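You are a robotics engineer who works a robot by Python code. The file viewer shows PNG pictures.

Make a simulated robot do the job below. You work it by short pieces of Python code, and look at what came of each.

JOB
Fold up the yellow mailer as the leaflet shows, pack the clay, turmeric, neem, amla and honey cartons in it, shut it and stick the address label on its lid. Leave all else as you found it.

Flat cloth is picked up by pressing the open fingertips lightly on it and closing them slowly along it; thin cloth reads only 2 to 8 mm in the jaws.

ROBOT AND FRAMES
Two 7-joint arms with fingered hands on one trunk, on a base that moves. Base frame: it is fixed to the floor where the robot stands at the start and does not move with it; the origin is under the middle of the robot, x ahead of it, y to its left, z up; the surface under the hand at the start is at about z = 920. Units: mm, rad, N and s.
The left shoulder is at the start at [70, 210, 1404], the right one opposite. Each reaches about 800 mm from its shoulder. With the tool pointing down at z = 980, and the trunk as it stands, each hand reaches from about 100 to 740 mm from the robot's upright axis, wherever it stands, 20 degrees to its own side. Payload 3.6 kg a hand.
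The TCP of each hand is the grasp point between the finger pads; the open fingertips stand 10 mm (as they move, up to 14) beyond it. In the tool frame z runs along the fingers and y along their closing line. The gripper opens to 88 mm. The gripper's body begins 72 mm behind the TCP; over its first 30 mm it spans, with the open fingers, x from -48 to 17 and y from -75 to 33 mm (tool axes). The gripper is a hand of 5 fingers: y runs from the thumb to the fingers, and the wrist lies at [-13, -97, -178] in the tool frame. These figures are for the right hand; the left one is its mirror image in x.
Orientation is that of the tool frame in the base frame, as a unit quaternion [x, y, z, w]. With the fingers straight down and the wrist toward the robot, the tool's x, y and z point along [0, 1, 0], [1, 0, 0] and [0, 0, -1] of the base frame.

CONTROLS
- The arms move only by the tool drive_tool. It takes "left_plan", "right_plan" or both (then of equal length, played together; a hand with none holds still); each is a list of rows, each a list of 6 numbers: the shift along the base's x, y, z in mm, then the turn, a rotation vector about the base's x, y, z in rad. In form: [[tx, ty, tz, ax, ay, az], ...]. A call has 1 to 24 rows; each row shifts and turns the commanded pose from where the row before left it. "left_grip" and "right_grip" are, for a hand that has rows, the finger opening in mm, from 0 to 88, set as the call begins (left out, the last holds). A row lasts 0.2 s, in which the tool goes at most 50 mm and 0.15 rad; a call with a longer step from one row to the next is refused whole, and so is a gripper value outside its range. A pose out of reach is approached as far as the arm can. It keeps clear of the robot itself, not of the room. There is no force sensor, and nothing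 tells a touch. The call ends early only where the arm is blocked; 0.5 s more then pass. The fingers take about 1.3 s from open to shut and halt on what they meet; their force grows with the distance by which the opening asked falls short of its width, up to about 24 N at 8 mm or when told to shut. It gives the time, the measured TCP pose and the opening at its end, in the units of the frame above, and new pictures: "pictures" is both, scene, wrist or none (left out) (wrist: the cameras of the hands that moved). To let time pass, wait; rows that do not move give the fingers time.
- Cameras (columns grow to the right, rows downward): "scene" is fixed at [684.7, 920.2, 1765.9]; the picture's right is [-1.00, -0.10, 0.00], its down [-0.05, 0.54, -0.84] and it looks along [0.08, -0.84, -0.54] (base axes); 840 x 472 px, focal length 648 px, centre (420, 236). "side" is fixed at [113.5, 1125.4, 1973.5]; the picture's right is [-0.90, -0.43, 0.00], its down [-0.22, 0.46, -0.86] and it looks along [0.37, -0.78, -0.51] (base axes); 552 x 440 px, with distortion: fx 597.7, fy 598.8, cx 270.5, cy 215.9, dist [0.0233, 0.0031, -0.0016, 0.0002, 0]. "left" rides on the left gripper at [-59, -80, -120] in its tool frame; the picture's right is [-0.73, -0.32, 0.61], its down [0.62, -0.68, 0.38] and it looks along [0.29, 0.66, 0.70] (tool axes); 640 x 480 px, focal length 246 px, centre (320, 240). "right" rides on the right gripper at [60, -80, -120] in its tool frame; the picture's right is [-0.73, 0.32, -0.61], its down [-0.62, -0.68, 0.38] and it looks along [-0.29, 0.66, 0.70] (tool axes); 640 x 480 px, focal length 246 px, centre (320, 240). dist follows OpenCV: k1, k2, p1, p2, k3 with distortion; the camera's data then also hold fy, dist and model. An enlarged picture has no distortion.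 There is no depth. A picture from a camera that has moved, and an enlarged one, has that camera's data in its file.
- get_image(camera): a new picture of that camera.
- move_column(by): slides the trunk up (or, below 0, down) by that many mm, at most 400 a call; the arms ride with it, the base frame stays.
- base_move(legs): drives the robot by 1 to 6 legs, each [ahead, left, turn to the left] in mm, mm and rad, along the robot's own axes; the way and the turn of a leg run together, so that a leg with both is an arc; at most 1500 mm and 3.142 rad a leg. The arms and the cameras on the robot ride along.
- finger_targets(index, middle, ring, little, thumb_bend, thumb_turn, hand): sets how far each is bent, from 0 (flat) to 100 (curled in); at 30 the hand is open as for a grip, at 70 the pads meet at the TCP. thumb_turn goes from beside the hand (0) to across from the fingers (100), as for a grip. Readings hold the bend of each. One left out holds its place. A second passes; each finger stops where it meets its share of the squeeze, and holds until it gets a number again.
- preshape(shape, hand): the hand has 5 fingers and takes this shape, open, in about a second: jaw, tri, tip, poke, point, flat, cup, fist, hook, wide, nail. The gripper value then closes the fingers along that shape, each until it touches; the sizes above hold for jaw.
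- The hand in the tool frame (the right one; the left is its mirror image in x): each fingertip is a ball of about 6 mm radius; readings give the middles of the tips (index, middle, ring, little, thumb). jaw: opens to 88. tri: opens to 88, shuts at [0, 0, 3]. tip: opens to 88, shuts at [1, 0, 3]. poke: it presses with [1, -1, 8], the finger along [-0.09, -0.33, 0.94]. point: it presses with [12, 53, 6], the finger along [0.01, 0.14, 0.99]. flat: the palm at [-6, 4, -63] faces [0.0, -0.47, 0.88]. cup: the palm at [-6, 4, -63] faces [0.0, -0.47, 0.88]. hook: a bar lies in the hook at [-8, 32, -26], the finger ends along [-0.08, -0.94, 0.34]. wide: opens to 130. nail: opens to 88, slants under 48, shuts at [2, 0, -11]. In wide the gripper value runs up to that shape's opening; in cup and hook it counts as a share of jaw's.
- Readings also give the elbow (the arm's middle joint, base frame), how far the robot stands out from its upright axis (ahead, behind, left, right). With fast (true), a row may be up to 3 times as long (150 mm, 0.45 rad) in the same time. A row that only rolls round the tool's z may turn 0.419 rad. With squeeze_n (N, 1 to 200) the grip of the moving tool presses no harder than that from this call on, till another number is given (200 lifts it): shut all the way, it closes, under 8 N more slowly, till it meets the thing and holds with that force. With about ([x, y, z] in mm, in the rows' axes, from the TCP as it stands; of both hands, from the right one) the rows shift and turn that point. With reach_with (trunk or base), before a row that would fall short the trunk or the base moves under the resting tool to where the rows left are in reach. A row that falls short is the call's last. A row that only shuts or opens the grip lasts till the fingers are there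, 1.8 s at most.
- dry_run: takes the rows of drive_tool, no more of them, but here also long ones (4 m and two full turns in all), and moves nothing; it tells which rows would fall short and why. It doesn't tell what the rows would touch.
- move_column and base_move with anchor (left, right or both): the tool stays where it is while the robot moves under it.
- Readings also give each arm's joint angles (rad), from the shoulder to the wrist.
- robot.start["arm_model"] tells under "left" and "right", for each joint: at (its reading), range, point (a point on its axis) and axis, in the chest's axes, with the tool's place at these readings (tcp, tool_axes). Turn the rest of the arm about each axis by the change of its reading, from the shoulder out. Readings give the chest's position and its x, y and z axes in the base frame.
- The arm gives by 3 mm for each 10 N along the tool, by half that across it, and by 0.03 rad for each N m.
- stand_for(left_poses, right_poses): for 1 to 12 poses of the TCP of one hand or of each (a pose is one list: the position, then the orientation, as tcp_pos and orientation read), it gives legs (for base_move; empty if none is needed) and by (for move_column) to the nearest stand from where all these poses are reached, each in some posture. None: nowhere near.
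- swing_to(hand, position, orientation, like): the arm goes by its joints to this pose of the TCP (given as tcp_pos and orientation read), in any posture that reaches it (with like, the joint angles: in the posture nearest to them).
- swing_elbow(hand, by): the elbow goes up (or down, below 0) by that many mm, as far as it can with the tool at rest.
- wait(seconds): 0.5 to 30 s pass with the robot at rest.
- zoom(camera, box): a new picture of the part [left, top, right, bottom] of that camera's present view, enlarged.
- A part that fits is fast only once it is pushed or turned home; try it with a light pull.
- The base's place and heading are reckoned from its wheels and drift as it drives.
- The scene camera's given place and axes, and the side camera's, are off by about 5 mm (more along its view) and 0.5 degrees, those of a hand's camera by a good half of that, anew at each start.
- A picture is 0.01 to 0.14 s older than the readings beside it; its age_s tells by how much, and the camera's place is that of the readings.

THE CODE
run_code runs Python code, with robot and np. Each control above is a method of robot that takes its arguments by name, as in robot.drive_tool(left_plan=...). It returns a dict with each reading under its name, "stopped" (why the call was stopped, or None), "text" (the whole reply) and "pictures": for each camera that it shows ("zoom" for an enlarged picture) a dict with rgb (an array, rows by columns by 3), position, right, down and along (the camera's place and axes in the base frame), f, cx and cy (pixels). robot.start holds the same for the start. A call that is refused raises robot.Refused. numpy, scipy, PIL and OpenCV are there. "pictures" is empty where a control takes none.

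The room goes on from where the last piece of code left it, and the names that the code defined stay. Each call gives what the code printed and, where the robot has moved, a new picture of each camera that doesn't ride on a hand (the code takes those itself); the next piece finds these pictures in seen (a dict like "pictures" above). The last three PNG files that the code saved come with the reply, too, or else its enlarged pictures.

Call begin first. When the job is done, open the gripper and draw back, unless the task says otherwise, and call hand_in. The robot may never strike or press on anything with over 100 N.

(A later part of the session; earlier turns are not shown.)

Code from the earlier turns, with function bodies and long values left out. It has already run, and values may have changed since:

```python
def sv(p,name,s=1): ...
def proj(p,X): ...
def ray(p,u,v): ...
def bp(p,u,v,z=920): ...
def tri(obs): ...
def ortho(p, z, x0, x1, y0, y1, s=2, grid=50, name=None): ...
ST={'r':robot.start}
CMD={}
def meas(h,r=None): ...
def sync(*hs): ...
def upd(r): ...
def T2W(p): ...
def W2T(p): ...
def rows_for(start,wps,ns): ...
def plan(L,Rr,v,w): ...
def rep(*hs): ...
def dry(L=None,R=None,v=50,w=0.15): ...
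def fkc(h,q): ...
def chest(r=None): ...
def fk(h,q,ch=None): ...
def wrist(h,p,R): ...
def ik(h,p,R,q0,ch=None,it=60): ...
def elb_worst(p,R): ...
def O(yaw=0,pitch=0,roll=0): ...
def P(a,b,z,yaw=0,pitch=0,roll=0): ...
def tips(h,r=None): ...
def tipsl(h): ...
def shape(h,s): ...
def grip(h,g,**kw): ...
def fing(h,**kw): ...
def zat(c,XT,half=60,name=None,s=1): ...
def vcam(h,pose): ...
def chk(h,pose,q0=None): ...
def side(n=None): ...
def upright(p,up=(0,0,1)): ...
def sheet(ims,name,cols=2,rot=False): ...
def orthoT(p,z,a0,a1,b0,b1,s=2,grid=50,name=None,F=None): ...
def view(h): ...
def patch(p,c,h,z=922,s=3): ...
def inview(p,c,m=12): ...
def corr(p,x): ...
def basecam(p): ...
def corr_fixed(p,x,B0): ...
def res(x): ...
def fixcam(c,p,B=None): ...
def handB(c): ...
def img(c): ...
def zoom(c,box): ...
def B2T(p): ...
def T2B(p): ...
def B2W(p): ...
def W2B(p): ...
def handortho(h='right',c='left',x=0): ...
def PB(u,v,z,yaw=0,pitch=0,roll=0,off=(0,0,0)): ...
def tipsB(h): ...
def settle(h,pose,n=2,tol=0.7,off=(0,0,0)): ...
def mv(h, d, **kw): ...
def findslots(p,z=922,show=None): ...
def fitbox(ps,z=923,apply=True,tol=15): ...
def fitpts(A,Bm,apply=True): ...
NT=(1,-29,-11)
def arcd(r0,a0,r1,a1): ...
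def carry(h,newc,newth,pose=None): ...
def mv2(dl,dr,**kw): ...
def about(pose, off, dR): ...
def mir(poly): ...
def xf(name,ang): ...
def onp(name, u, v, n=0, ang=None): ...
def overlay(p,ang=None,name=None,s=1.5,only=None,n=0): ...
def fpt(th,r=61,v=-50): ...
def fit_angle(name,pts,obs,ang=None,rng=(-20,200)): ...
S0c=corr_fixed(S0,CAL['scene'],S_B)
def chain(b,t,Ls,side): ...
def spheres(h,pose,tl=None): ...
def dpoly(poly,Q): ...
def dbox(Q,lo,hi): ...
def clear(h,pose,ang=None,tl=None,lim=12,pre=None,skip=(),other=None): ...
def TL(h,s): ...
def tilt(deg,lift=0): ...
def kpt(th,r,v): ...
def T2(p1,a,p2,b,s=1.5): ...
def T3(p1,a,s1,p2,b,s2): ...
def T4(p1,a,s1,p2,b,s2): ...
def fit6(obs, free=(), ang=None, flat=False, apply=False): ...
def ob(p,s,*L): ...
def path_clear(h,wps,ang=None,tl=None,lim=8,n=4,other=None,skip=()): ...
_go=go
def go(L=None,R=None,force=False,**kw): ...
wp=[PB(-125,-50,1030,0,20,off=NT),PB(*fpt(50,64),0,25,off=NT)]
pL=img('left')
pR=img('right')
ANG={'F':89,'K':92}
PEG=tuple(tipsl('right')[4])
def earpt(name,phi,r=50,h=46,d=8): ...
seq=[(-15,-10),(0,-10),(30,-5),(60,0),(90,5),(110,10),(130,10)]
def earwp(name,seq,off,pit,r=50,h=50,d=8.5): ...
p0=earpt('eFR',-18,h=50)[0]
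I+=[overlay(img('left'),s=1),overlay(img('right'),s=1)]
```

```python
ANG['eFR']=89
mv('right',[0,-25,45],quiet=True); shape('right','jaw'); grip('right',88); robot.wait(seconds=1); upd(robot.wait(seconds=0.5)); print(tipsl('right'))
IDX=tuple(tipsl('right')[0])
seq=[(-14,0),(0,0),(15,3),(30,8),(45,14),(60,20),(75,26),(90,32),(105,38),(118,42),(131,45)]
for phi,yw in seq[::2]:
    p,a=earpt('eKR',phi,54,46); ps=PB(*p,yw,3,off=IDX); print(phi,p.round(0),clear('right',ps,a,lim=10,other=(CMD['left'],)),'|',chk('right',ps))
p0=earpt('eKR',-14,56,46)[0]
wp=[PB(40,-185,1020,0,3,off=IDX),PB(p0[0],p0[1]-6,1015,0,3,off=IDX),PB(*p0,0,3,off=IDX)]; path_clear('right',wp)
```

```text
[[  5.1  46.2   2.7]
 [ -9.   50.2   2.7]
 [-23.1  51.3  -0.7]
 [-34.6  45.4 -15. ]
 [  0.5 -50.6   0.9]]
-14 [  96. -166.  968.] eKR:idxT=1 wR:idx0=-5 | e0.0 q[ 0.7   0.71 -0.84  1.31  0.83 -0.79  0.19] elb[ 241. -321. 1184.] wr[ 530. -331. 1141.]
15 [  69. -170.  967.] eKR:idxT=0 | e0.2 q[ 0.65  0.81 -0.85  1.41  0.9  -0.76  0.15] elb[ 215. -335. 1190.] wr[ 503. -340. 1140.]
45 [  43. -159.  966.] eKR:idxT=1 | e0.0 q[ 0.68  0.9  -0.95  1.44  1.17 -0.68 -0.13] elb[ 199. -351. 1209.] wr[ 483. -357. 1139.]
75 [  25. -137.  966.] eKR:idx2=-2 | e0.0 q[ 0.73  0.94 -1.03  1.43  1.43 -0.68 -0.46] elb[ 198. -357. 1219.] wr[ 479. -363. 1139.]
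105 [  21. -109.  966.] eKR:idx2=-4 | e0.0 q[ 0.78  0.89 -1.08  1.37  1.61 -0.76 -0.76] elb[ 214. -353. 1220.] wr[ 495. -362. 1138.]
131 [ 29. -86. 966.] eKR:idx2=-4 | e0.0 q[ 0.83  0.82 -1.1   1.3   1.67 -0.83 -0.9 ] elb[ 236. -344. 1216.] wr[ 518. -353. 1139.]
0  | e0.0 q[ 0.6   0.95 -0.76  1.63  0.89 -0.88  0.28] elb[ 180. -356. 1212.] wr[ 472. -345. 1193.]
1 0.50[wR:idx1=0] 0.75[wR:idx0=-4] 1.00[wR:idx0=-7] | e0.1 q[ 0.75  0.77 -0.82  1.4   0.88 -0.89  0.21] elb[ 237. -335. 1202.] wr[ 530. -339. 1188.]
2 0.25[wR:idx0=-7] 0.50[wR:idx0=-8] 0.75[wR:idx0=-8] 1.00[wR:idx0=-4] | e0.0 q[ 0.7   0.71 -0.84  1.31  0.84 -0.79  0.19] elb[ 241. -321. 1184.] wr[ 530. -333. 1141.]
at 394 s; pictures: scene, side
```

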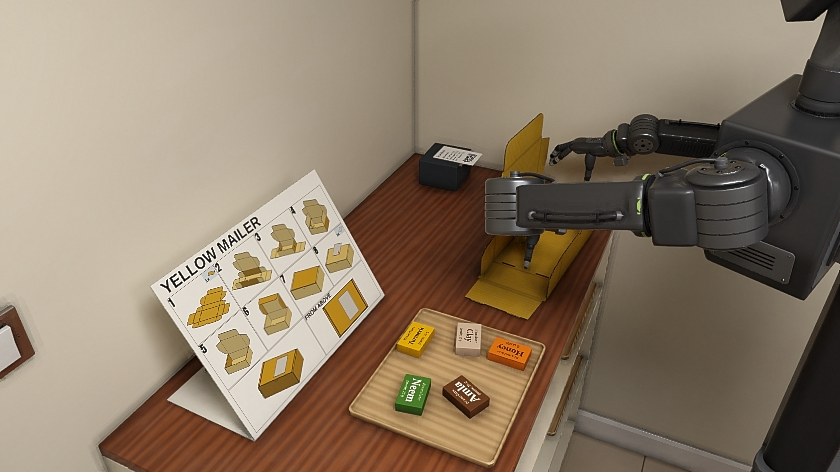

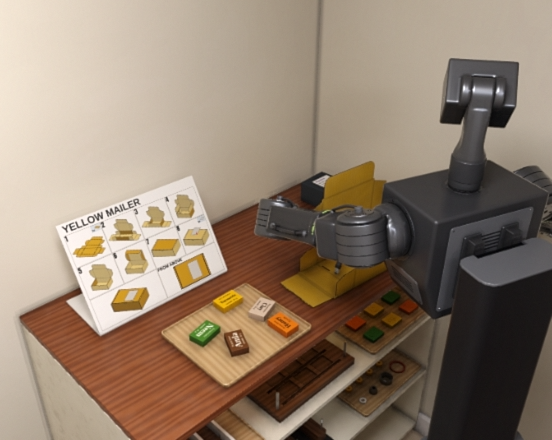

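```python
def earwp(name,seq,off,pit,r=50,h=50,d=8.5):
    return [PB(*earpt(name,s[0],r,h,d)[0],s[1],pit,s[2] if len(s)>2 else 0,off=off) for s in seq]
p0=earpt('eKR',-14,55,46)[0]
wp=[PB(40,-205,1020,0,3,8,off=IDX),PB(p0[0],-205,1010,0,3,10,off=IDX),PB(p0[0],-200,p0[2],0,3,12,off=IDX),PB(*p0,0,3,12,off=IDX)]; path_clear('right',wp)
go(R=wp,v=20)
go(R=earwp('eKR',[(0,0,12),(15,3,10),(30,8,8),(45,14,8),(60,20,8)],IDX,3,54,46),v=6)
ANG['eKR']=60; I=[overlay(img('left'),s=1),overlay(img('right'),s=1)]
go(R=earwp('eKR',[(75,26,8),(90,32,8),(105,38,8),(118,42,8),(131,45,8)],IDX,3,54,46),v=6); robot.wait(seconds=1)
ANG['eKR']=131; I+=[overlay(img('left'),s=1),overlay(img('right'),s=1)]
go(R=earwp('eKR',[(110,40,8),(90,32,8),(70,24,8)],IDX,3,54,46),v=8); robot.wait(seconds=1)
ANG['eKR']=90; I+=[overlay(img('left'),s=1),overlay(img('right'),s=1)]; sheet(I,'a.png')
```

```text
0  | e0.2 q[ 0.66  0.99 -0.81  1.5   1.2  -0.78  0.1 ] elb[ 179. -364. 1226.] wr[ 468. -390. 1189.]
1  | e0.0 q[ 0.82  0.8  -0.87  1.19  1.29 -0.79 -0.06] elb[ 240. -343. 1217.] wr[ 524. -401. 1177.]
2  | e0.2 q[ 0.79  0.74 -0.9   1.06  1.38 -0.71 -0.19] elb[ 249. -331. 1203.] wr[ 524. -402. 1134.]
3  | e0.0 q[ 0.74  0.73 -0.87  1.18  1.23 -0.72 -0.02] elb[ 244. -327. 1194.] wr[ 527. -369. 1133.]
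R t399 T [ 634.3 -331.6  966.5] err [-2.6 -1.6 -0.9] rot [-0.2 -0.   0.1] g 86.8 elbT [ 239. -327. 1185.] q [ 0.7   0.73 -0.81  1.21  1.2  -0.74 -0.03]
R t402 T [ 577.9 -327.5  967.4] err [-0.5 -4.7  1.9] rot [ 0.1 -0.2 -0.7] g 86.7 elbT [ 200. -344. 1197.] q [ 0.63  0.86 -0.81  1.33  1.47 -0.8  -0.47]
R t406 T [ 591.2 -280.   963.2] err [-0.4 -3.9 -2.2] rot [ 0.4 -0.4 -0.6] g 84.1 elbT [ 244. -323. 1188.] q [ 0.73  0.71 -0.82  1.16  1.63 -1.06 -0.95]
R t409 T [ 574.6 -319.8  964.3] err [-0.4 -2.3 -1. ] rot [ 0.1 -0.1  0. ] g 87.5 elbT [ 201. -345. 1198.] q [ 0.64  0.86 -0.82  1.33  1.53 -0.84 -0.57]
at 410 s; pictures: scene, side, a.png
```

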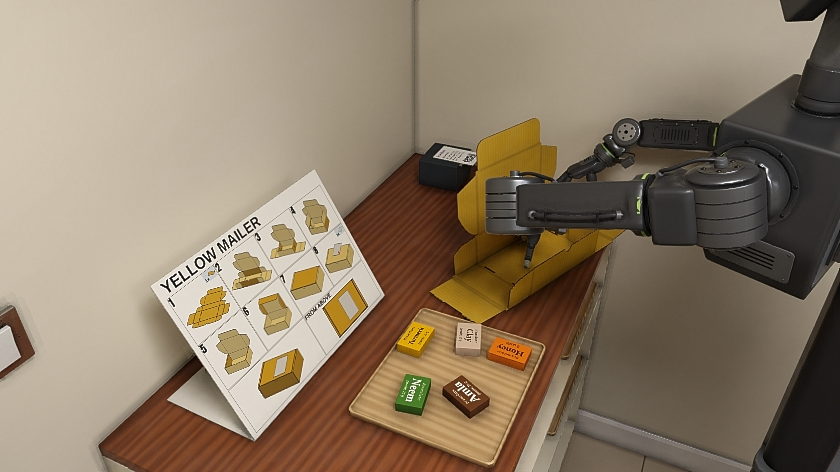

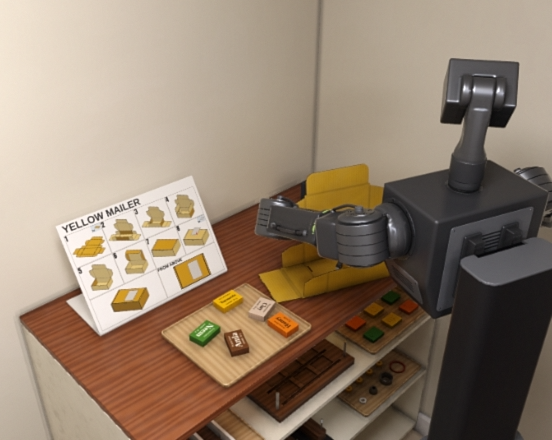

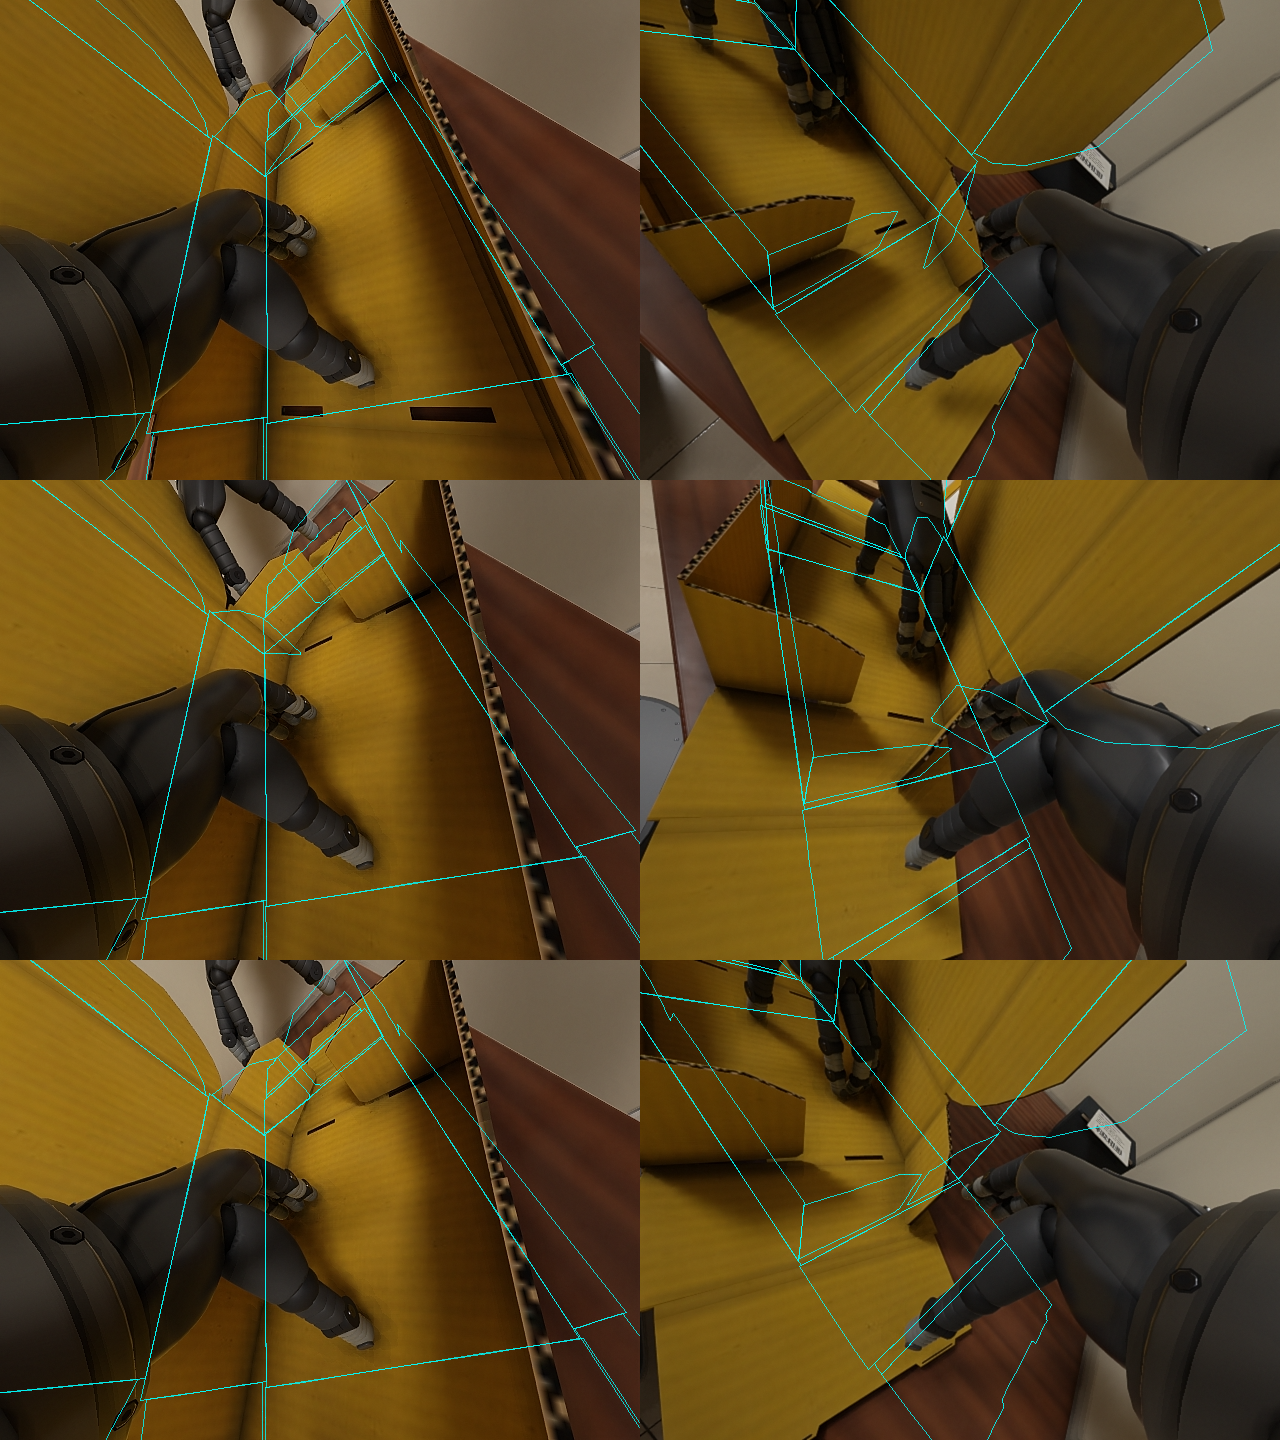

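```python
mv('right',[10,-15,0],quiet=True); mv('right',[0,0,60])
zc=zoom('scene',[400,100,680,340]); sv(zc,'a.png',1.5); pR=img('right'); sv(pR,'b.png',1.5); sv(zoom('side',[240,150,420,320]),'c.png',1.5)
```

```text
R t412 T [ 583.5 -334.1 1024.7] err [-0.1 -0.8 -0.6] rot [ 0.1 -0.1  0.1] g 87.5 elbT [ 203. -357. 1224.] q [ 0.72  0.91 -0.78  1.38  1.53 -0.95 -0.5 ]
at 412 s; pictures: scene, side, a.png, b.png, c.png
```

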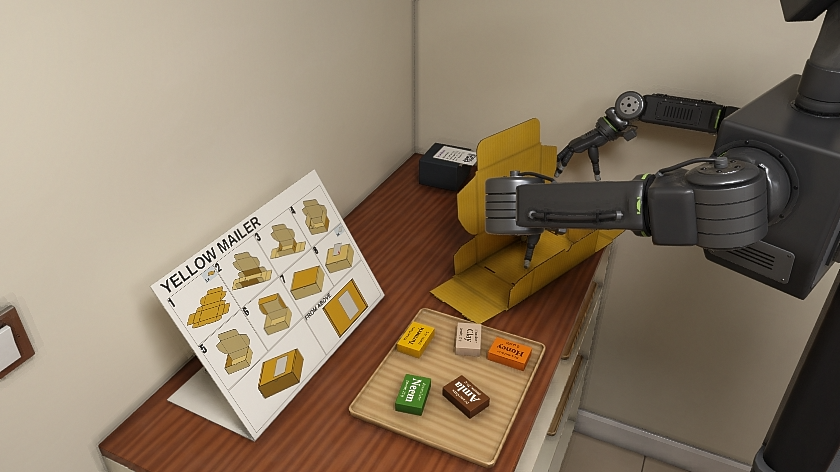

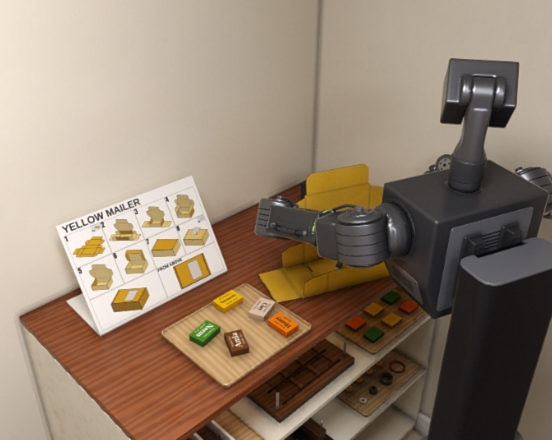

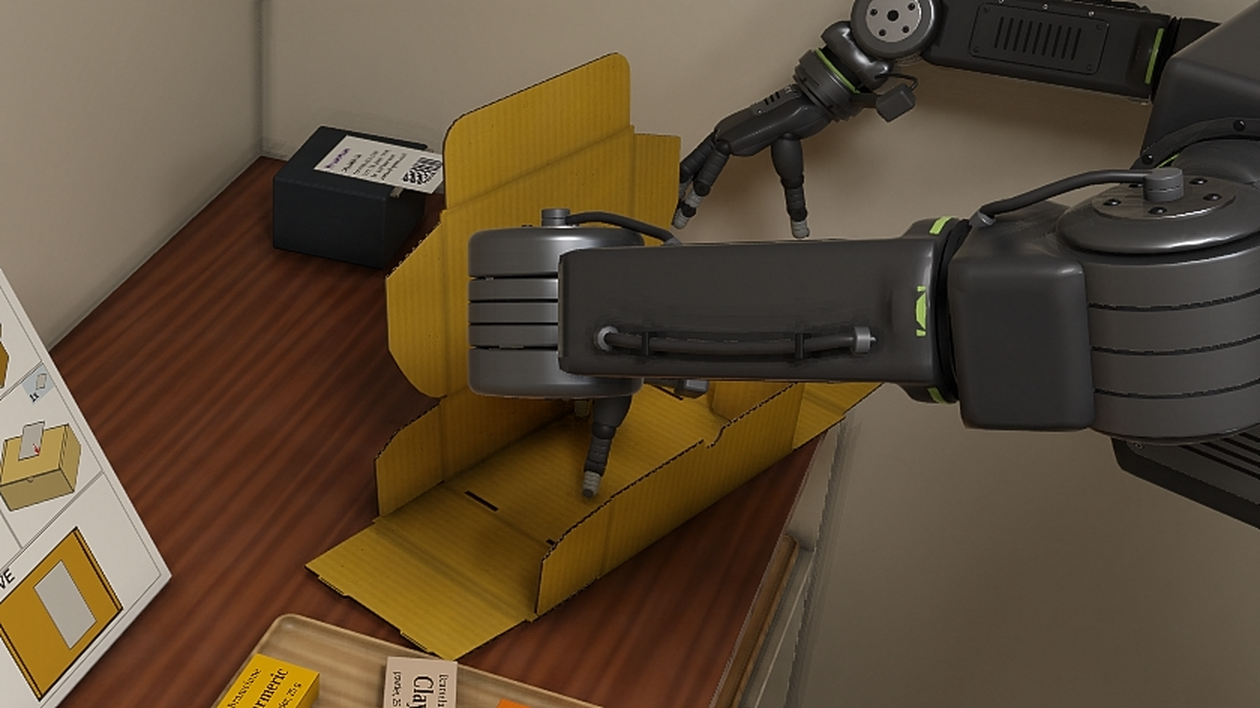

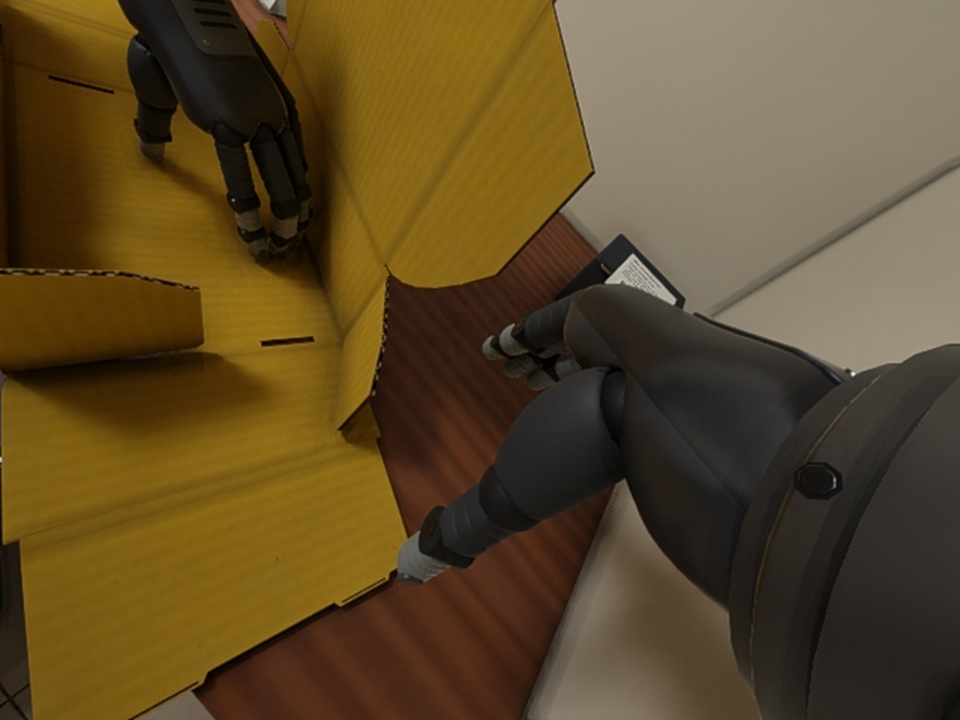

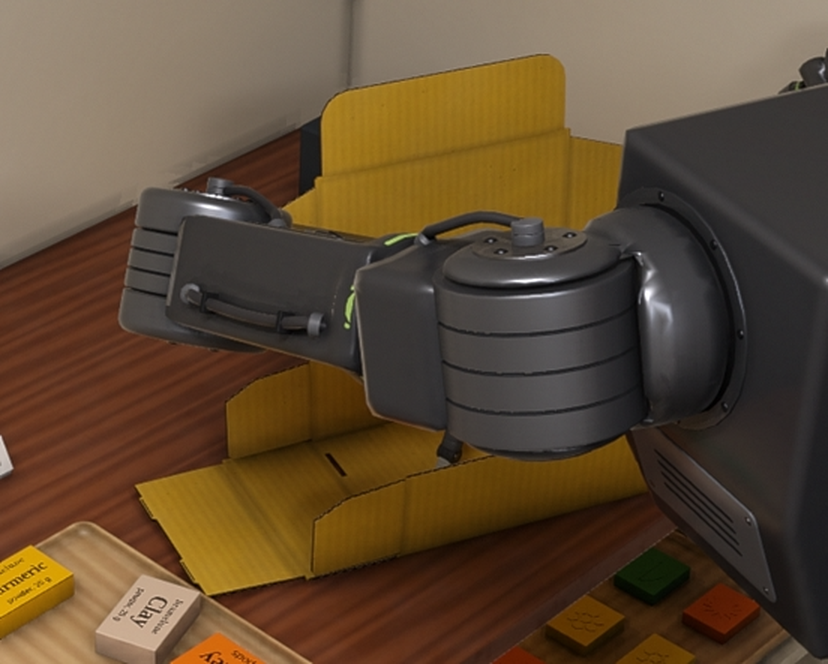

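```python
o=ob(zc,1.5,('base',56,112,1.5,466,492),('base',24,112,1.5,497,509),('IL',70,264,1.5,306,567),('eFL',-84,187,0,537,612),('eFL',-129,187,0,541,561),('lid',298,108,1.5,442,211),('lid',298,-108,1.5,634,127),('eKL',130,187,0,376,461))
o+=ob(pR,1.5,('base',56,-112,1.5,313,339),('base',24,-112,1.5,261,344),('base',-56,112,1.5,50,76),('base',-24,112,1.5,114,92),('eKR',84,-187,0,340,430),('eFR',-129,-187,0,200,289),('lid',148,-108,1.5,388,266),('wR',270,-169,1.5,593,173))
ANG['eKR']=15
x=fit6(o,('K','F','lid','eKR','eFR'),flat=True,apply=True)
print([B2T(onp('IL',u,264)).round(0) for u in (-70,70)],[B2T(onp('IR',u,-264)).round(0) for u in (-70,70)],B2T([-77,-118,0]).round(0))
s1=img('scene'); sheet([orthoT(p,935,470,790,150,510,1.6) for p in (S0c,s1)],'a.png')
```

```text
shift [-4.2 54.5  0. ] rpy [ -0.   -0.  -16.7] {'K': 83.0, 'F': 90.3, 'lid': 0.9, 'eKR': 23.2, 'eFR': 96.6} res [0.7 2.1 1.7 1.7 0.9 1.6 1.4 2.9 1.8 1.2 1.5 1.6 0.7 0.  2.5 1.1]
{'c': array([603.6 , -98.88]), 'th': np.float64(-21.960031449374814)}
[array([637., 172., 921.]), array([767., 120., 921.])] [array([ 440., -318.,  921.]), array([ 570., -370.,  921.])] [ 488. -180.    0.]
at 412 s; pictures: a.png
```

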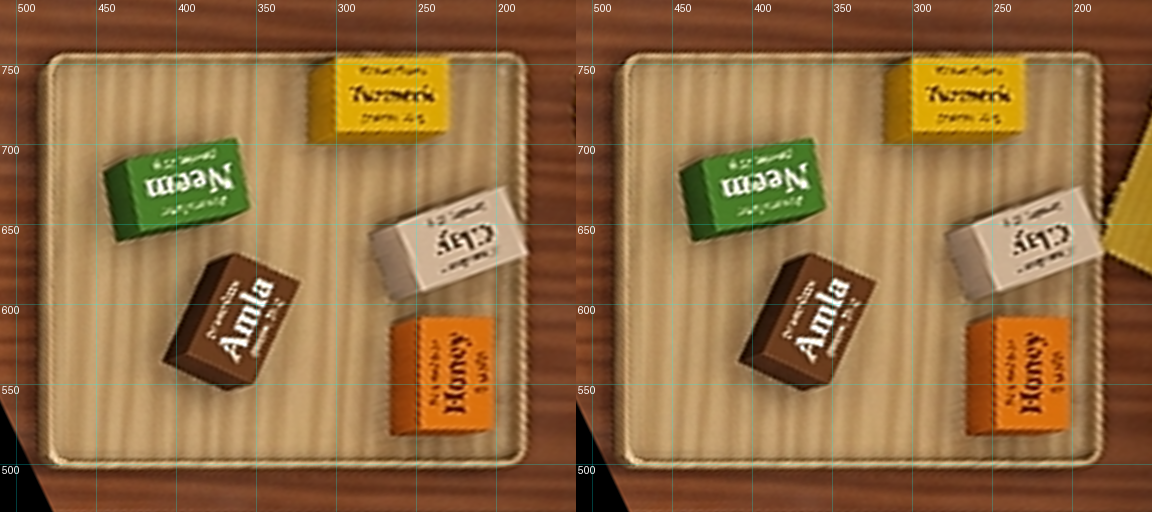

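```python
print(tipsB('left')); print(clear('left',CMD['left'],lim=8))
grip('right',52); upd(robot.wait(seconds=0.8)); IDX=tuple(tipsl('right')[0]); print(tipsl('right'))
ANG['K']=85
p0=earpt('eKR',5,55,24)[0]
wp=[PB(p0[0],-205,1020,0,0,10,off=IDX),PB(p0[0],-200,p0[2]+4,0,-3,12,off=IDX),PB(*p0,0,-3,12,off=IDX)]; path_clear('right',wp)
seq=[(20,3,12),(35,8,12),(50,14,12),(65,20,12),(78,26,12),(90,32,12),(105,38,12),(118,42,12),(131,45,12)]
for s_,w_ in zip(seq,earwp('eKR',seq,IDX,-3,54,24)):
    print(s_[0],clear('right',w_,dict(ANG,eKR=s_[0]),lim=6,other=(CMD['left'],)),'|',chk('right',w_))
```

```text
[[ 37.02 -39.98 929.12]
 [ 49.18 -33.83 929.52]
 [ 61.55 -27.29 932.43]
 [ 71.44 -16.72 947.09]
 [ -8.76  47.05 930.04]]
base:midT=-7 K:litT=-0 table:idxT=-5
[[  5.2  32.2   3.2]
 [ -8.7  31.7   2.8]
 [-22.5  33.5   1.2]
 [-35.   30.   -9.8]
 [ -0.4 -32.4   2. ]]
0  | e0.1 q[ 0.61  0.97 -0.82  1.74  0.79 -0.94  0.78] elb[ 176. -360. 1214.] wr[ 465. -317. 1195.]
1  | e0.1 q[ 0.56  0.87 -0.85  1.56  0.79 -0.83  0.7 ] elb[ 187. -341. 1187.] wr[ 473. -321. 1129.]
2  | e0.2 q[ 0.56  0.81 -0.86  1.57  0.71 -0.87  0.76] elb[ 198. -331. 1176.] wr[ 484. -294. 1125.]
20 eKR:idxT=1 | e0.1 q[ 0.54  0.85 -0.86  1.62  0.74 -0.85  0.72] elb[ 188. -336. 1180.] wr[ 473. -294. 1126.]
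35 eKR:idxT=1 | e0.0 q[ 0.53  0.88 -0.87  1.65  0.81 -0.82  0.63] elb[ 180. -341. 1185.] wr[ 464. -297. 1127.]
50 eKR:idxT=1 | e0.3 q[ 0.53  0.91 -0.89  1.67  0.9  -0.8   0.5 ] elb[ 176. -345. 1190.] wr[ 459. -298. 1129.]
65 eKR:idxT=1 | e0.1 q[ 0.54  0.91 -0.9   1.67  0.99 -0.79  0.36] elb[ 177. -346. 1191.] wr[ 459. -298. 1129.]
78 eKR:idx2=-0 | e0.0 q[ 0.56  0.9  -0.91  1.65  1.08 -0.79  0.21] elb[ 181. -345. 1191.] wr[ 464. -298. 1130.]
90 eKR:idx1=-4 | e0.0 q[ 0.58  0.88 -0.92  1.62  1.17 -0.82  0.06] elb[ 189. -343. 1190.] wr[ 472. -298. 1130.]
105 eKR:idx1=-8 | e0.0 q[ 0.61  0.84 -0.93  1.58  1.24 -0.85 -0.09] elb[ 202. -338. 1186.] wr[ 486. -296. 1130.]
118 eKR:idx2=-8 | e0.0 q[ 0.64  0.8  -0.93  1.53  1.29 -0.88 -0.18] elb[ 214. -332. 1183.] wr[ 499. -293. 1130.]
131 eKR:mid1=-8 | e0.0 q[ 0.67  0.75 -0.94  1.48  1.31 -0.91 -0.25] elb[ 227. -326. 1181.] wr[ 513. -289. 1129.]
at 415 s; pictures: scene, side
```

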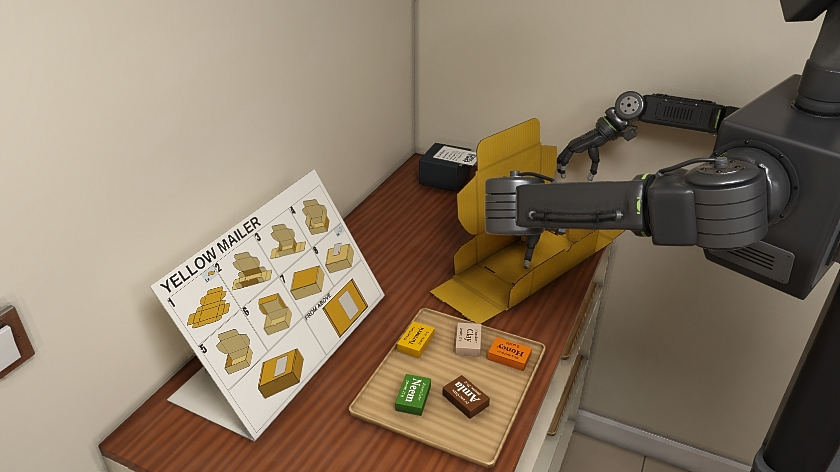

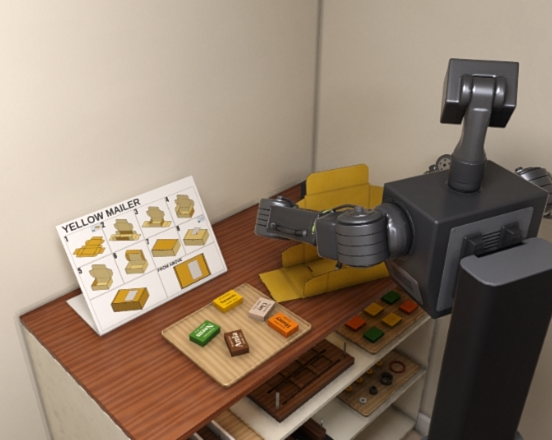

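```python
go(R=wp,v=20)
go(R=earwp('eKR',[(20,3,12),(35,8,12),(50,14,12),(62,19,12)],IDX,-3,54,24),v=5)
ANG['eKR']=62; sheet([overlay(img('left'),s=1),overlay(img('right'),s=1)],'a.png')
```

```text
R t418 T [ 585.5 -283.1  949.1] err [ 1.5 -1.5  0.2] rot [ 0.1  0.  -0. ] g 50.3 elbT [ 198. -328. 1177.] q [ 0.55  0.81 -0.85  1.58  0.7  -0.87  0.76]
R t420 T [ 549.7 -254.8  952.9] err [ 0.9 -0.9 -0. ] rot [-0.1 -0.3 -0.1] g 49.5 elbT [ 178. -348. 1193.] q [ 0.54  0.92 -0.91  1.68  0.96 -0.77  0.4 ]
at 420 s; pictures: scene, side, a.png
```

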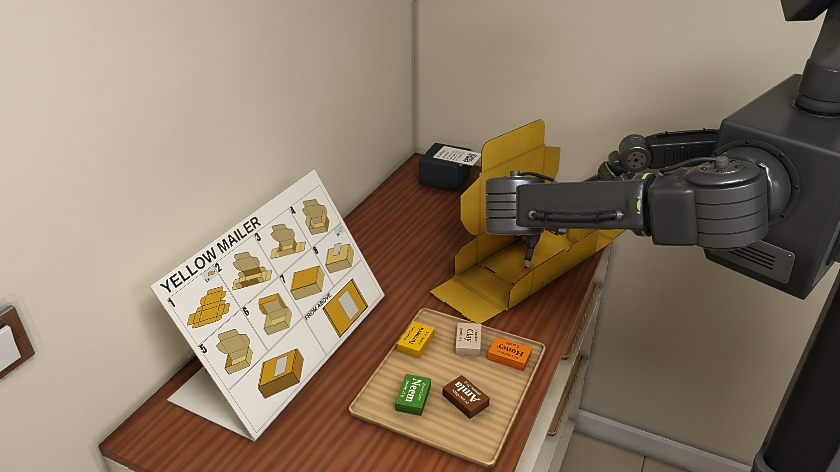

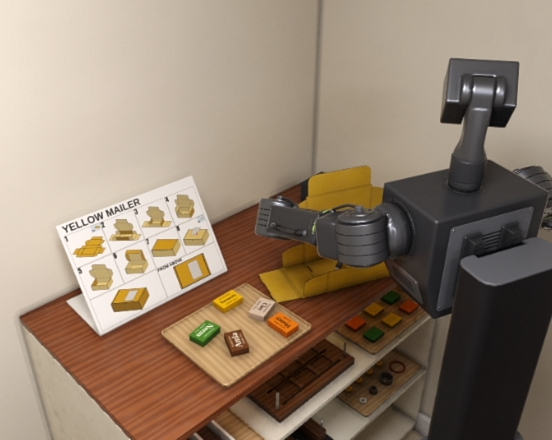

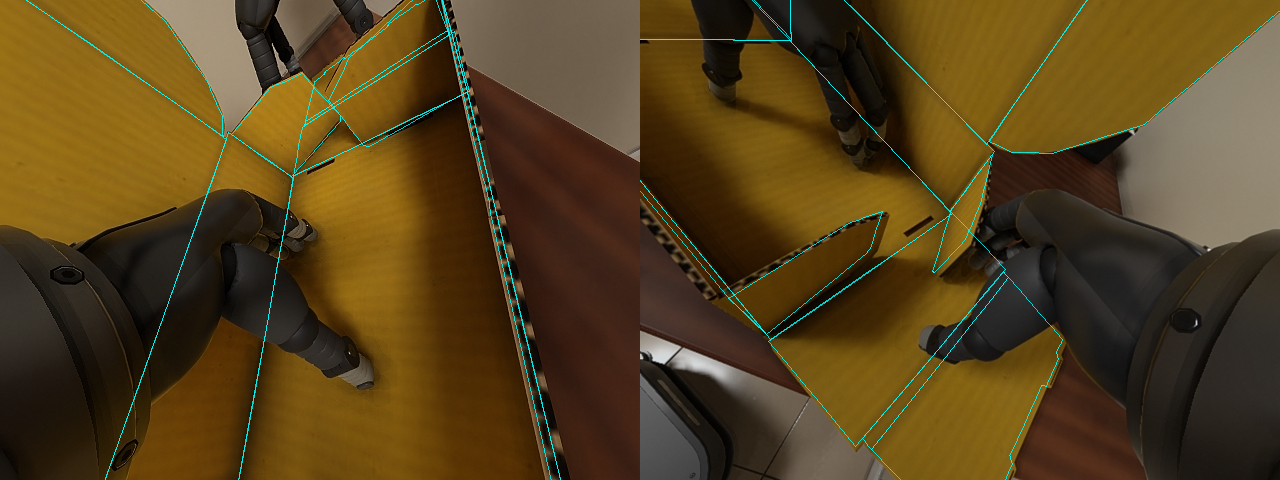

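```python
def earwp2(name,seq,off,r,h,d=8.5):
    return [PB(*earpt(name,s[0],r,h,d)[0],s[1],s[2],s[3],off=off) for s in seq]
seq=[(76,25,3,12),(90,32,10,12),(104,38,14,12),(117,42,16,12),(130,45,17,12)]
wp=earwp2('eKR',seq,IDX,54,26)
for s_,w_ in zip(seq,wp): print(s_[0],clear('right',w_,dict(ANG,eKR=s_[0]),lim=6,other=(CMD['left'],)),'|',chk('right',w_))
go(R=wp,v=6); robot.wait(seconds=1)
ANG['eKR']=130; I=[overlay(img('left'),s=1),overlay(img('right'),s=1)]
go(R=earwp2('eKR',[(110,40,14,12),(90,34,10,12),(68,28,6,12)],IDX,54,26),v=8); robot.wait(seconds=1)
ANG['eKR']=90; I+=[overlay(img('left'),s=1),overlay(img('right'),s=1)]; sheet(I,'a.png')
```

```text
76 eKR:idx2=1 | e0.1 q[ 0.51  0.94 -0.93  1.68  1.03 -0.64  0.25] elb[ 166. -348. 1195.] wr[ 445. -299. 1118.]
90 eKR:idx2=-1 | e0.2 q[ 0.51  0.95 -0.97  1.65  1.24 -0.47 -0.05] elb[ 163. -349. 1196.] wr[ 436. -305. 1101.]
104 eKR:idx2=-2 | e0.1 q[ 0.53  0.94 -1.01  1.59  1.53 -0.41 -0.41] elb[ 170. -348. 1195.] wr[ 440. -310. 1089.]
117 eKR:idx2=-3 SR:thumbT=5 | e0.0 q[ 0.55  0.9  -1.01  1.53  1.71 -0.44 -0.63] elb[ 179. -343. 1189.] wr[ 450. -311. 1083.]
130 eKR:idx2=-3 SR:thumbT=3 | e0.0 q[ 0.55  0.85 -0.99  1.47  1.78 -0.49 -0.76] elb[ 189. -335. 1181.] wr[ 463. -311. 1080.]
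R t423 T [ 574.1 -211.2  943.9] err [-0.4 -1.5 -0.1] rot [-0.  -0.4 -0.2] g 50.0 elbT [ 182. -335. 1176.] q [ 0.52  0.85 -0.94  1.49  1.74 -0.5  -0.74]
R t426 T [ 548.6 -254.2  949.2] err [-0.  -0.8 -1. ] rot [-0.1 -0.2 -0.3] g 50.8 elbT [ 167. -358. 1210.] q [ 0.57  0.99 -1.03  1.66  1.16 -0.5   0.12]
at 427 s; pictures: scene, side, a.png
```

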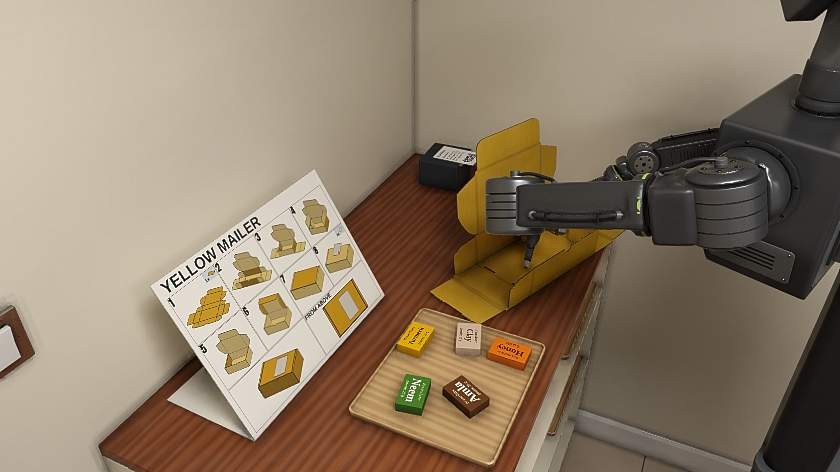

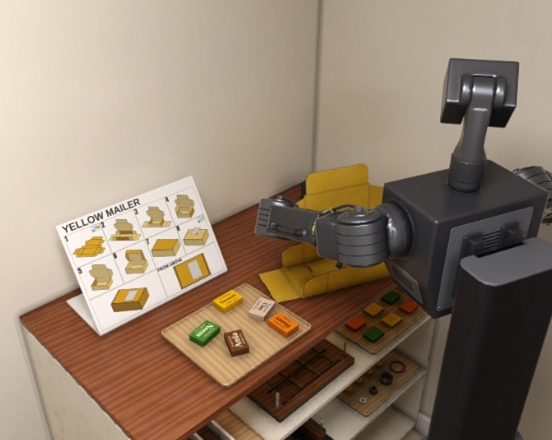

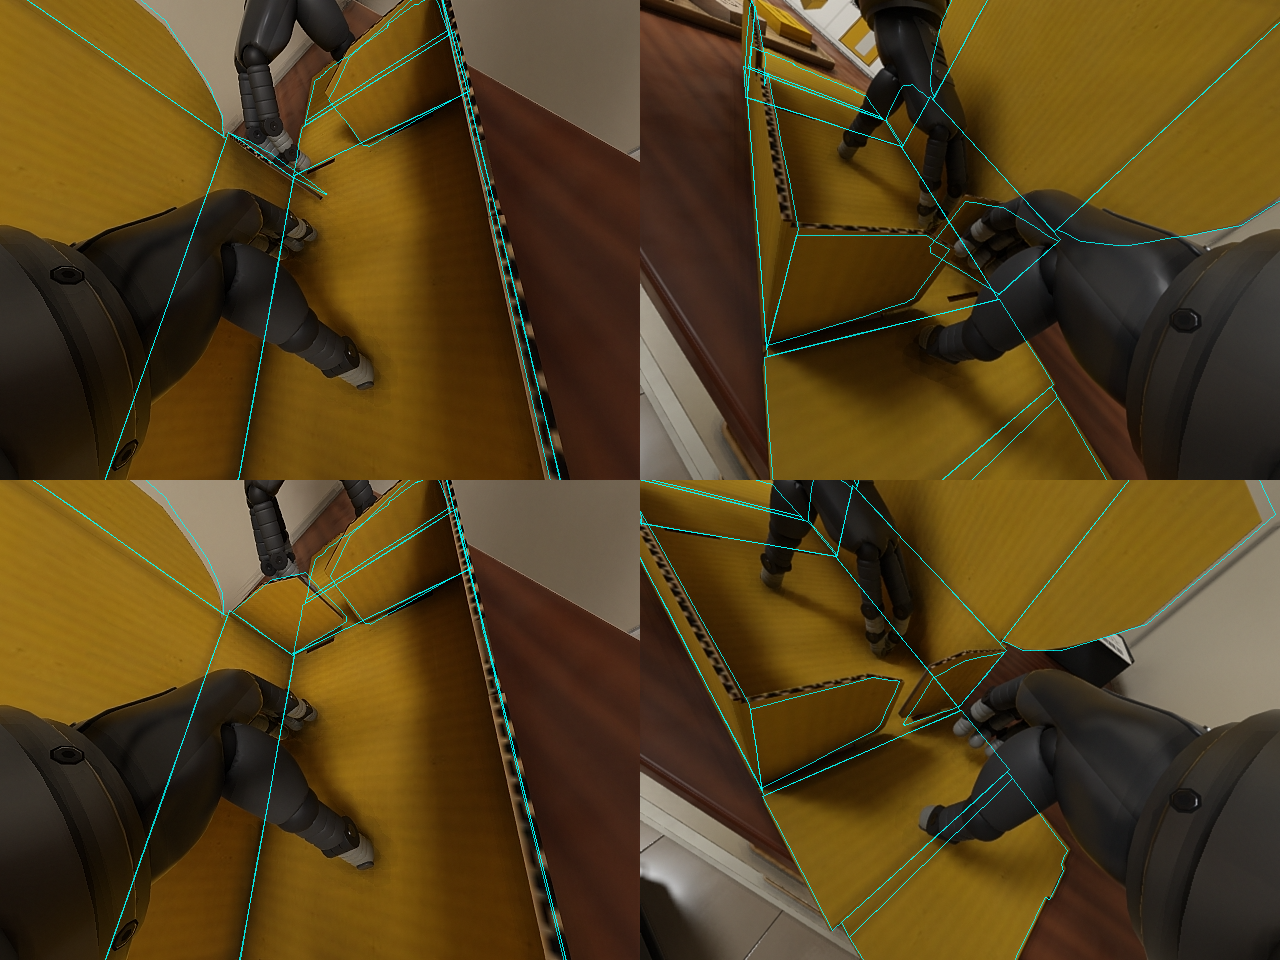

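```python
ANG.update(eKR=97,eFR=97,K=88)
mv('right',[-5,-20,10],quiet=True); mv('right',[0,0,70],quiet=True)
mv('left',[0,0,10],quiet=True,v=5); mv('left',[-12,0,80],quiet=True); 
wp=[PB(-20,190,1030,-45,5)]; path_clear('left',wp); go(L=wp)
grip('right',88); upd(robot.wait(seconds=0.5))
wp=[PB(0,-55,1030,0,0)]; path_clear('right',wp); go(R=wp)
pL=img('left');pR=img('right'); fitbox([pL,pR]); overlay(pL,name='a.png'); overlay(pR,name='b.png')
```

```text
0  | e0.0 q[ 1.45  0.91 -1.94  1.91  0.97 -0.47  0.5 ] elb[ 553.  449. 1322.] wr[ 624.  193. 1199.]
L t433 T [ 656.8   86.2 1031.1] err [0.7 1.4 1.1] rot [ 0.1 -0.3  0.1] g 86.7 elbT [ 551.  452. 1318.] q [ 1.43  0.93 -1.92  1.93  0.94 -0.48  0.51]
0  | e0.0 q[ 1.13  0.73 -1.55  1.96  0.52 -1.31  1.42] elb[ 292. -337. 1254.] wr[ 488. -125. 1208.]
R t436 T [ 583.9 -150.  1029.5] err [ 0.9 -0.1 -0.5] rot [-0.  -0.2 -0.2] g 87.7 elbT [ 271. -319. 1199.] q [ 0.86  0.69 -1.22  1.97  0.42 -1.42  1.23]
n 3 shift [0.6 2.2] turn -0.21 res 1.1
{'c': array([604.98, -97.12]), 'th': np.float64(-22.172072843740835)}
at 437 s; pictures: scene, side, a.png, b.png
```

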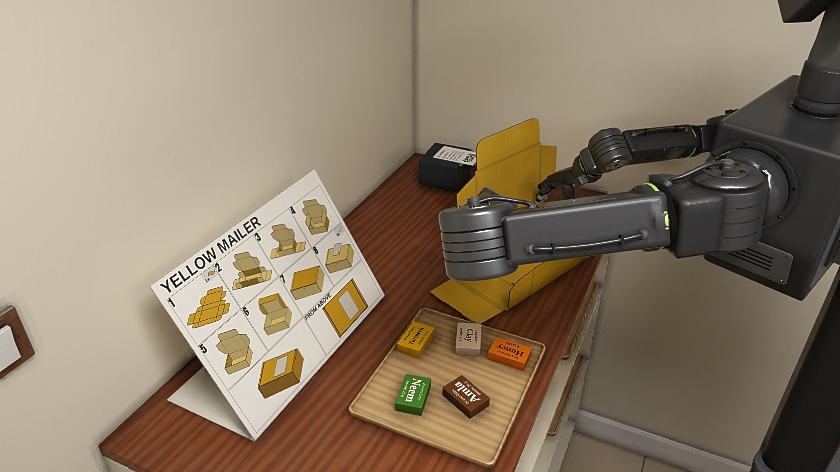

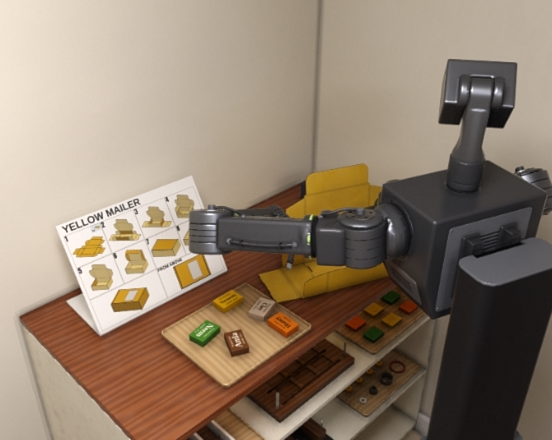

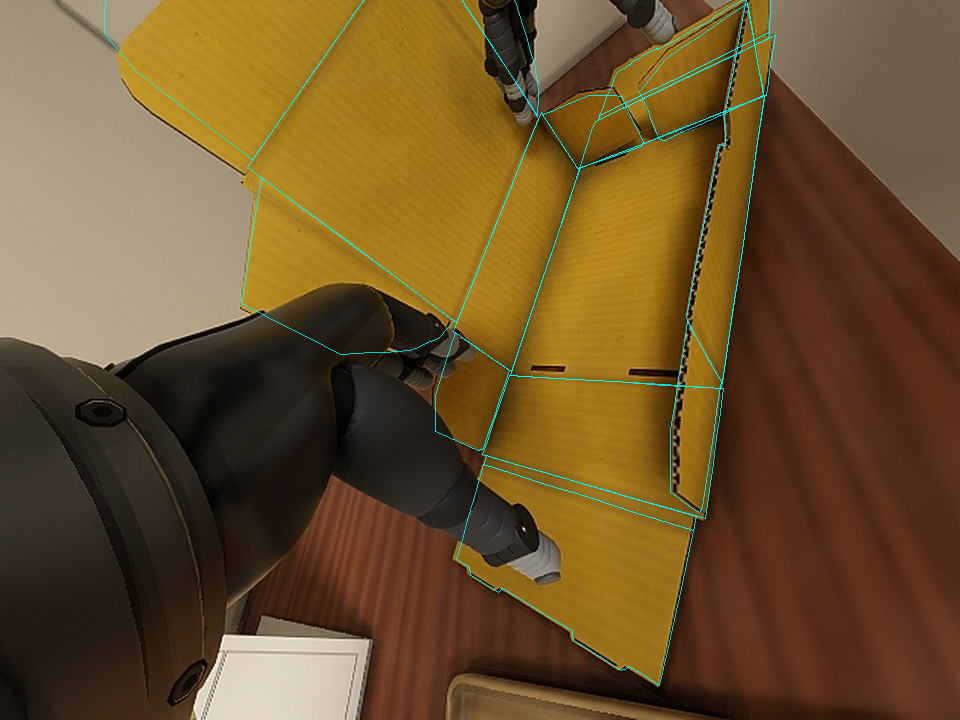

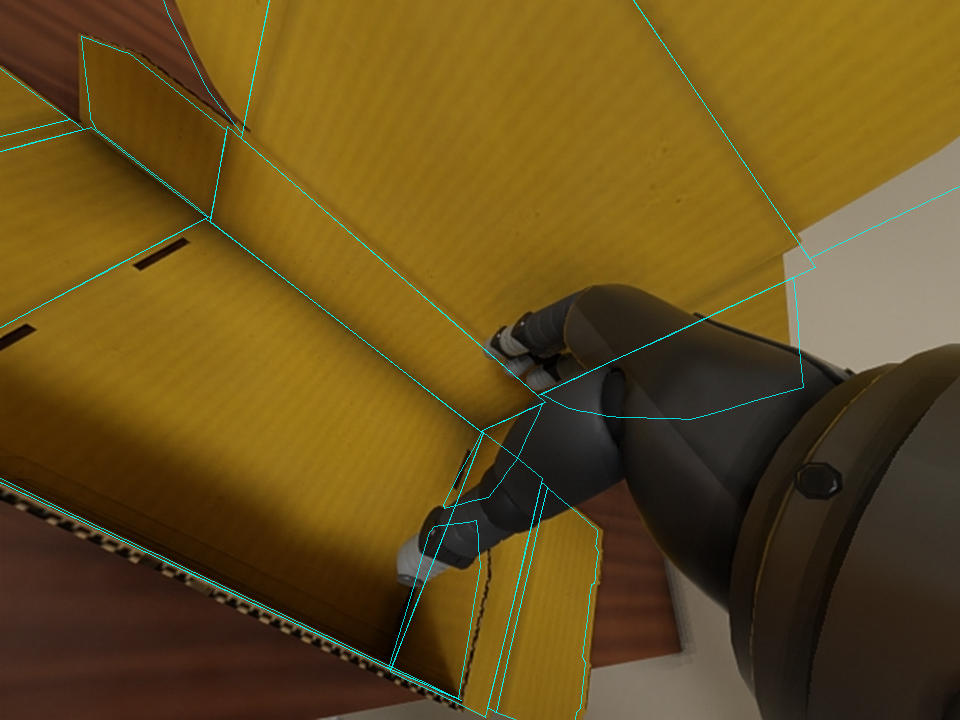

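```python
ANG.update(K=84,lid=1)
ps=PB(8,-50,938,0,-1); go(R=ps,v=20); settle('right',ps); mv('right',[0,0,-11.5],v=5); print(tipsB('right')[:,2])
grip('left',46); upd(robot.wait(seconds=0.8)); TH_=tuple(tipsl('left')[4]); IDXL=tuple(tipsl('left')[0]); print(tipsl('left'))
p0=earpt('eFL',-14,54,24)[0]
wp0=[PB(p0[0],p0[1],1020,-20,5,0,off=TH_),PB(*p0,-20,5,0,off=TH_)]; path_clear('left',wp0,other=(CMD['right'],))
seq=[(0,-20,5,0),(15,-24,5,0),(30,-30,5,0),(45,-36,4,-2),(60,-42,3,-4),(75,-48,2,-6),(90,-52,2,-8),(104,-56,2,-8),(117,-58,2,-8),(128,-60,2,-8)]
wp=earwp2('eFL',seq,TH_,54,24,9)
for s_,w_ in zip(seq,wp): print(s_[0],clear('left',w_,dict(ANG,eFL=s_[0]),lim=6,other=(CMD['right'],)),'|',chk('left',w_))
```

```text
R t438 T [ 594.1 -146.4  936.4] err [ 0.6  0.  -1.6] rot [-0.1 -0.   0.2] g 87.7 elbT [ 276. -302. 1178.] q [ 0.81  0.61 -1.36  1.72  0.31 -1.2   1.3 ]
R t440 T [ 591.7 -147.2  932.3] err [-0.9 -2.1  5.4] rot [-0.4 -0.8  0.3] g 87.4 elbT [ 273. -300. 1174.] q [ 0.79  0.61 -1.36  1.71  0.28 -1.18  1.31]
[930.37 929.18 932.09 948.31 931.93]
[[ -5.   29.3   2.5]
 [ 10.2  28.7   2.9]
 [ 23.9  30.2  -0.1]
 [ 34.8  31.5  -9.8]
 [  0.2 -29.2   2.6]]
0  | e0.0 q[ 1.14  0.86 -1.68  2.18  0.38 -1.05  1.25] elb[ 543.  443. 1261.] wr[ 524.  158. 1194.]
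1  | e0.0 q[ 0.95  0.8  -1.67  2.    0.19 -0.94  1.27] elb[ 528.  434. 1218.] wr[ 524.  158. 1120.]
0 eFL:thumbT=1 | e0.0 q[ 0.96  0.79 -1.67  1.96  0.22 -0.91  1.25] elb[ 530.  432. 1221.] wr[ 536.  157. 1119.]
15 eFL:thumbT=1 | e0.0 q[ 1.    0.78 -1.69  1.91  0.29 -0.82  1.17] elb[ 536.  427. 1227.] wr[ 554.  156. 1119.]
30 eFL:thumbT=1 | e0.2 q[ 1.05  0.76 -1.72  1.84  0.38 -0.7   1.05] elb[ 543.  420. 1235.] wr[ 573.  152. 1119.]
45 eFL:thumbT=1 | e0.1 q[ 1.13  0.72 -1.78  1.75  0.57 -0.57  0.88] elb[ 553.  406. 1247.] wr[ 597.  146. 1120.]
60 eFL:thumbT=1 | e0.1 q[ 1.22  0.66 -1.87  1.65  0.82 -0.45  0.67] elb[ 565.  386. 1262.] wr[ 619.  135. 1121.]
75 eFL:thumbT=1 | e0.0 q[ 1.33  0.57 -2.01  1.56  1.17 -0.33  0.39] elb[ 577.  358. 1281.] wr[ 636.  121. 1121.]
90 eFL:thumbT=1 | e0.0 q[ 1.38  0.5  -2.09  1.48  1.56 -0.27  0.05] elb[ 582.  336. 1291.] wr[ 647.  108. 1120.]
104 eFL:thumbT=1 | e0.0 q[ 1.37  0.46 -2.08  1.44  1.73 -0.29 -0.15] elb[ 582.  324. 1289.] wr[ 648.   94. 1120.]
117 eFL:thumbT=1 | e0.1 q[ 1.37  0.43 -2.07  1.43  1.76 -0.3  -0.19] elb[ 582.  315. 1287.] wr[ 644.   83. 1120.]
128 eFL:thumbT=1 | e0.1 q[ 1.36  0.41 -2.07  1.43  1.78 -0.31 -0.23] elb[ 582.  309. 1285.] wr[ 639.   75. 1120.]
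at 444 s; pictures: scene, side
```

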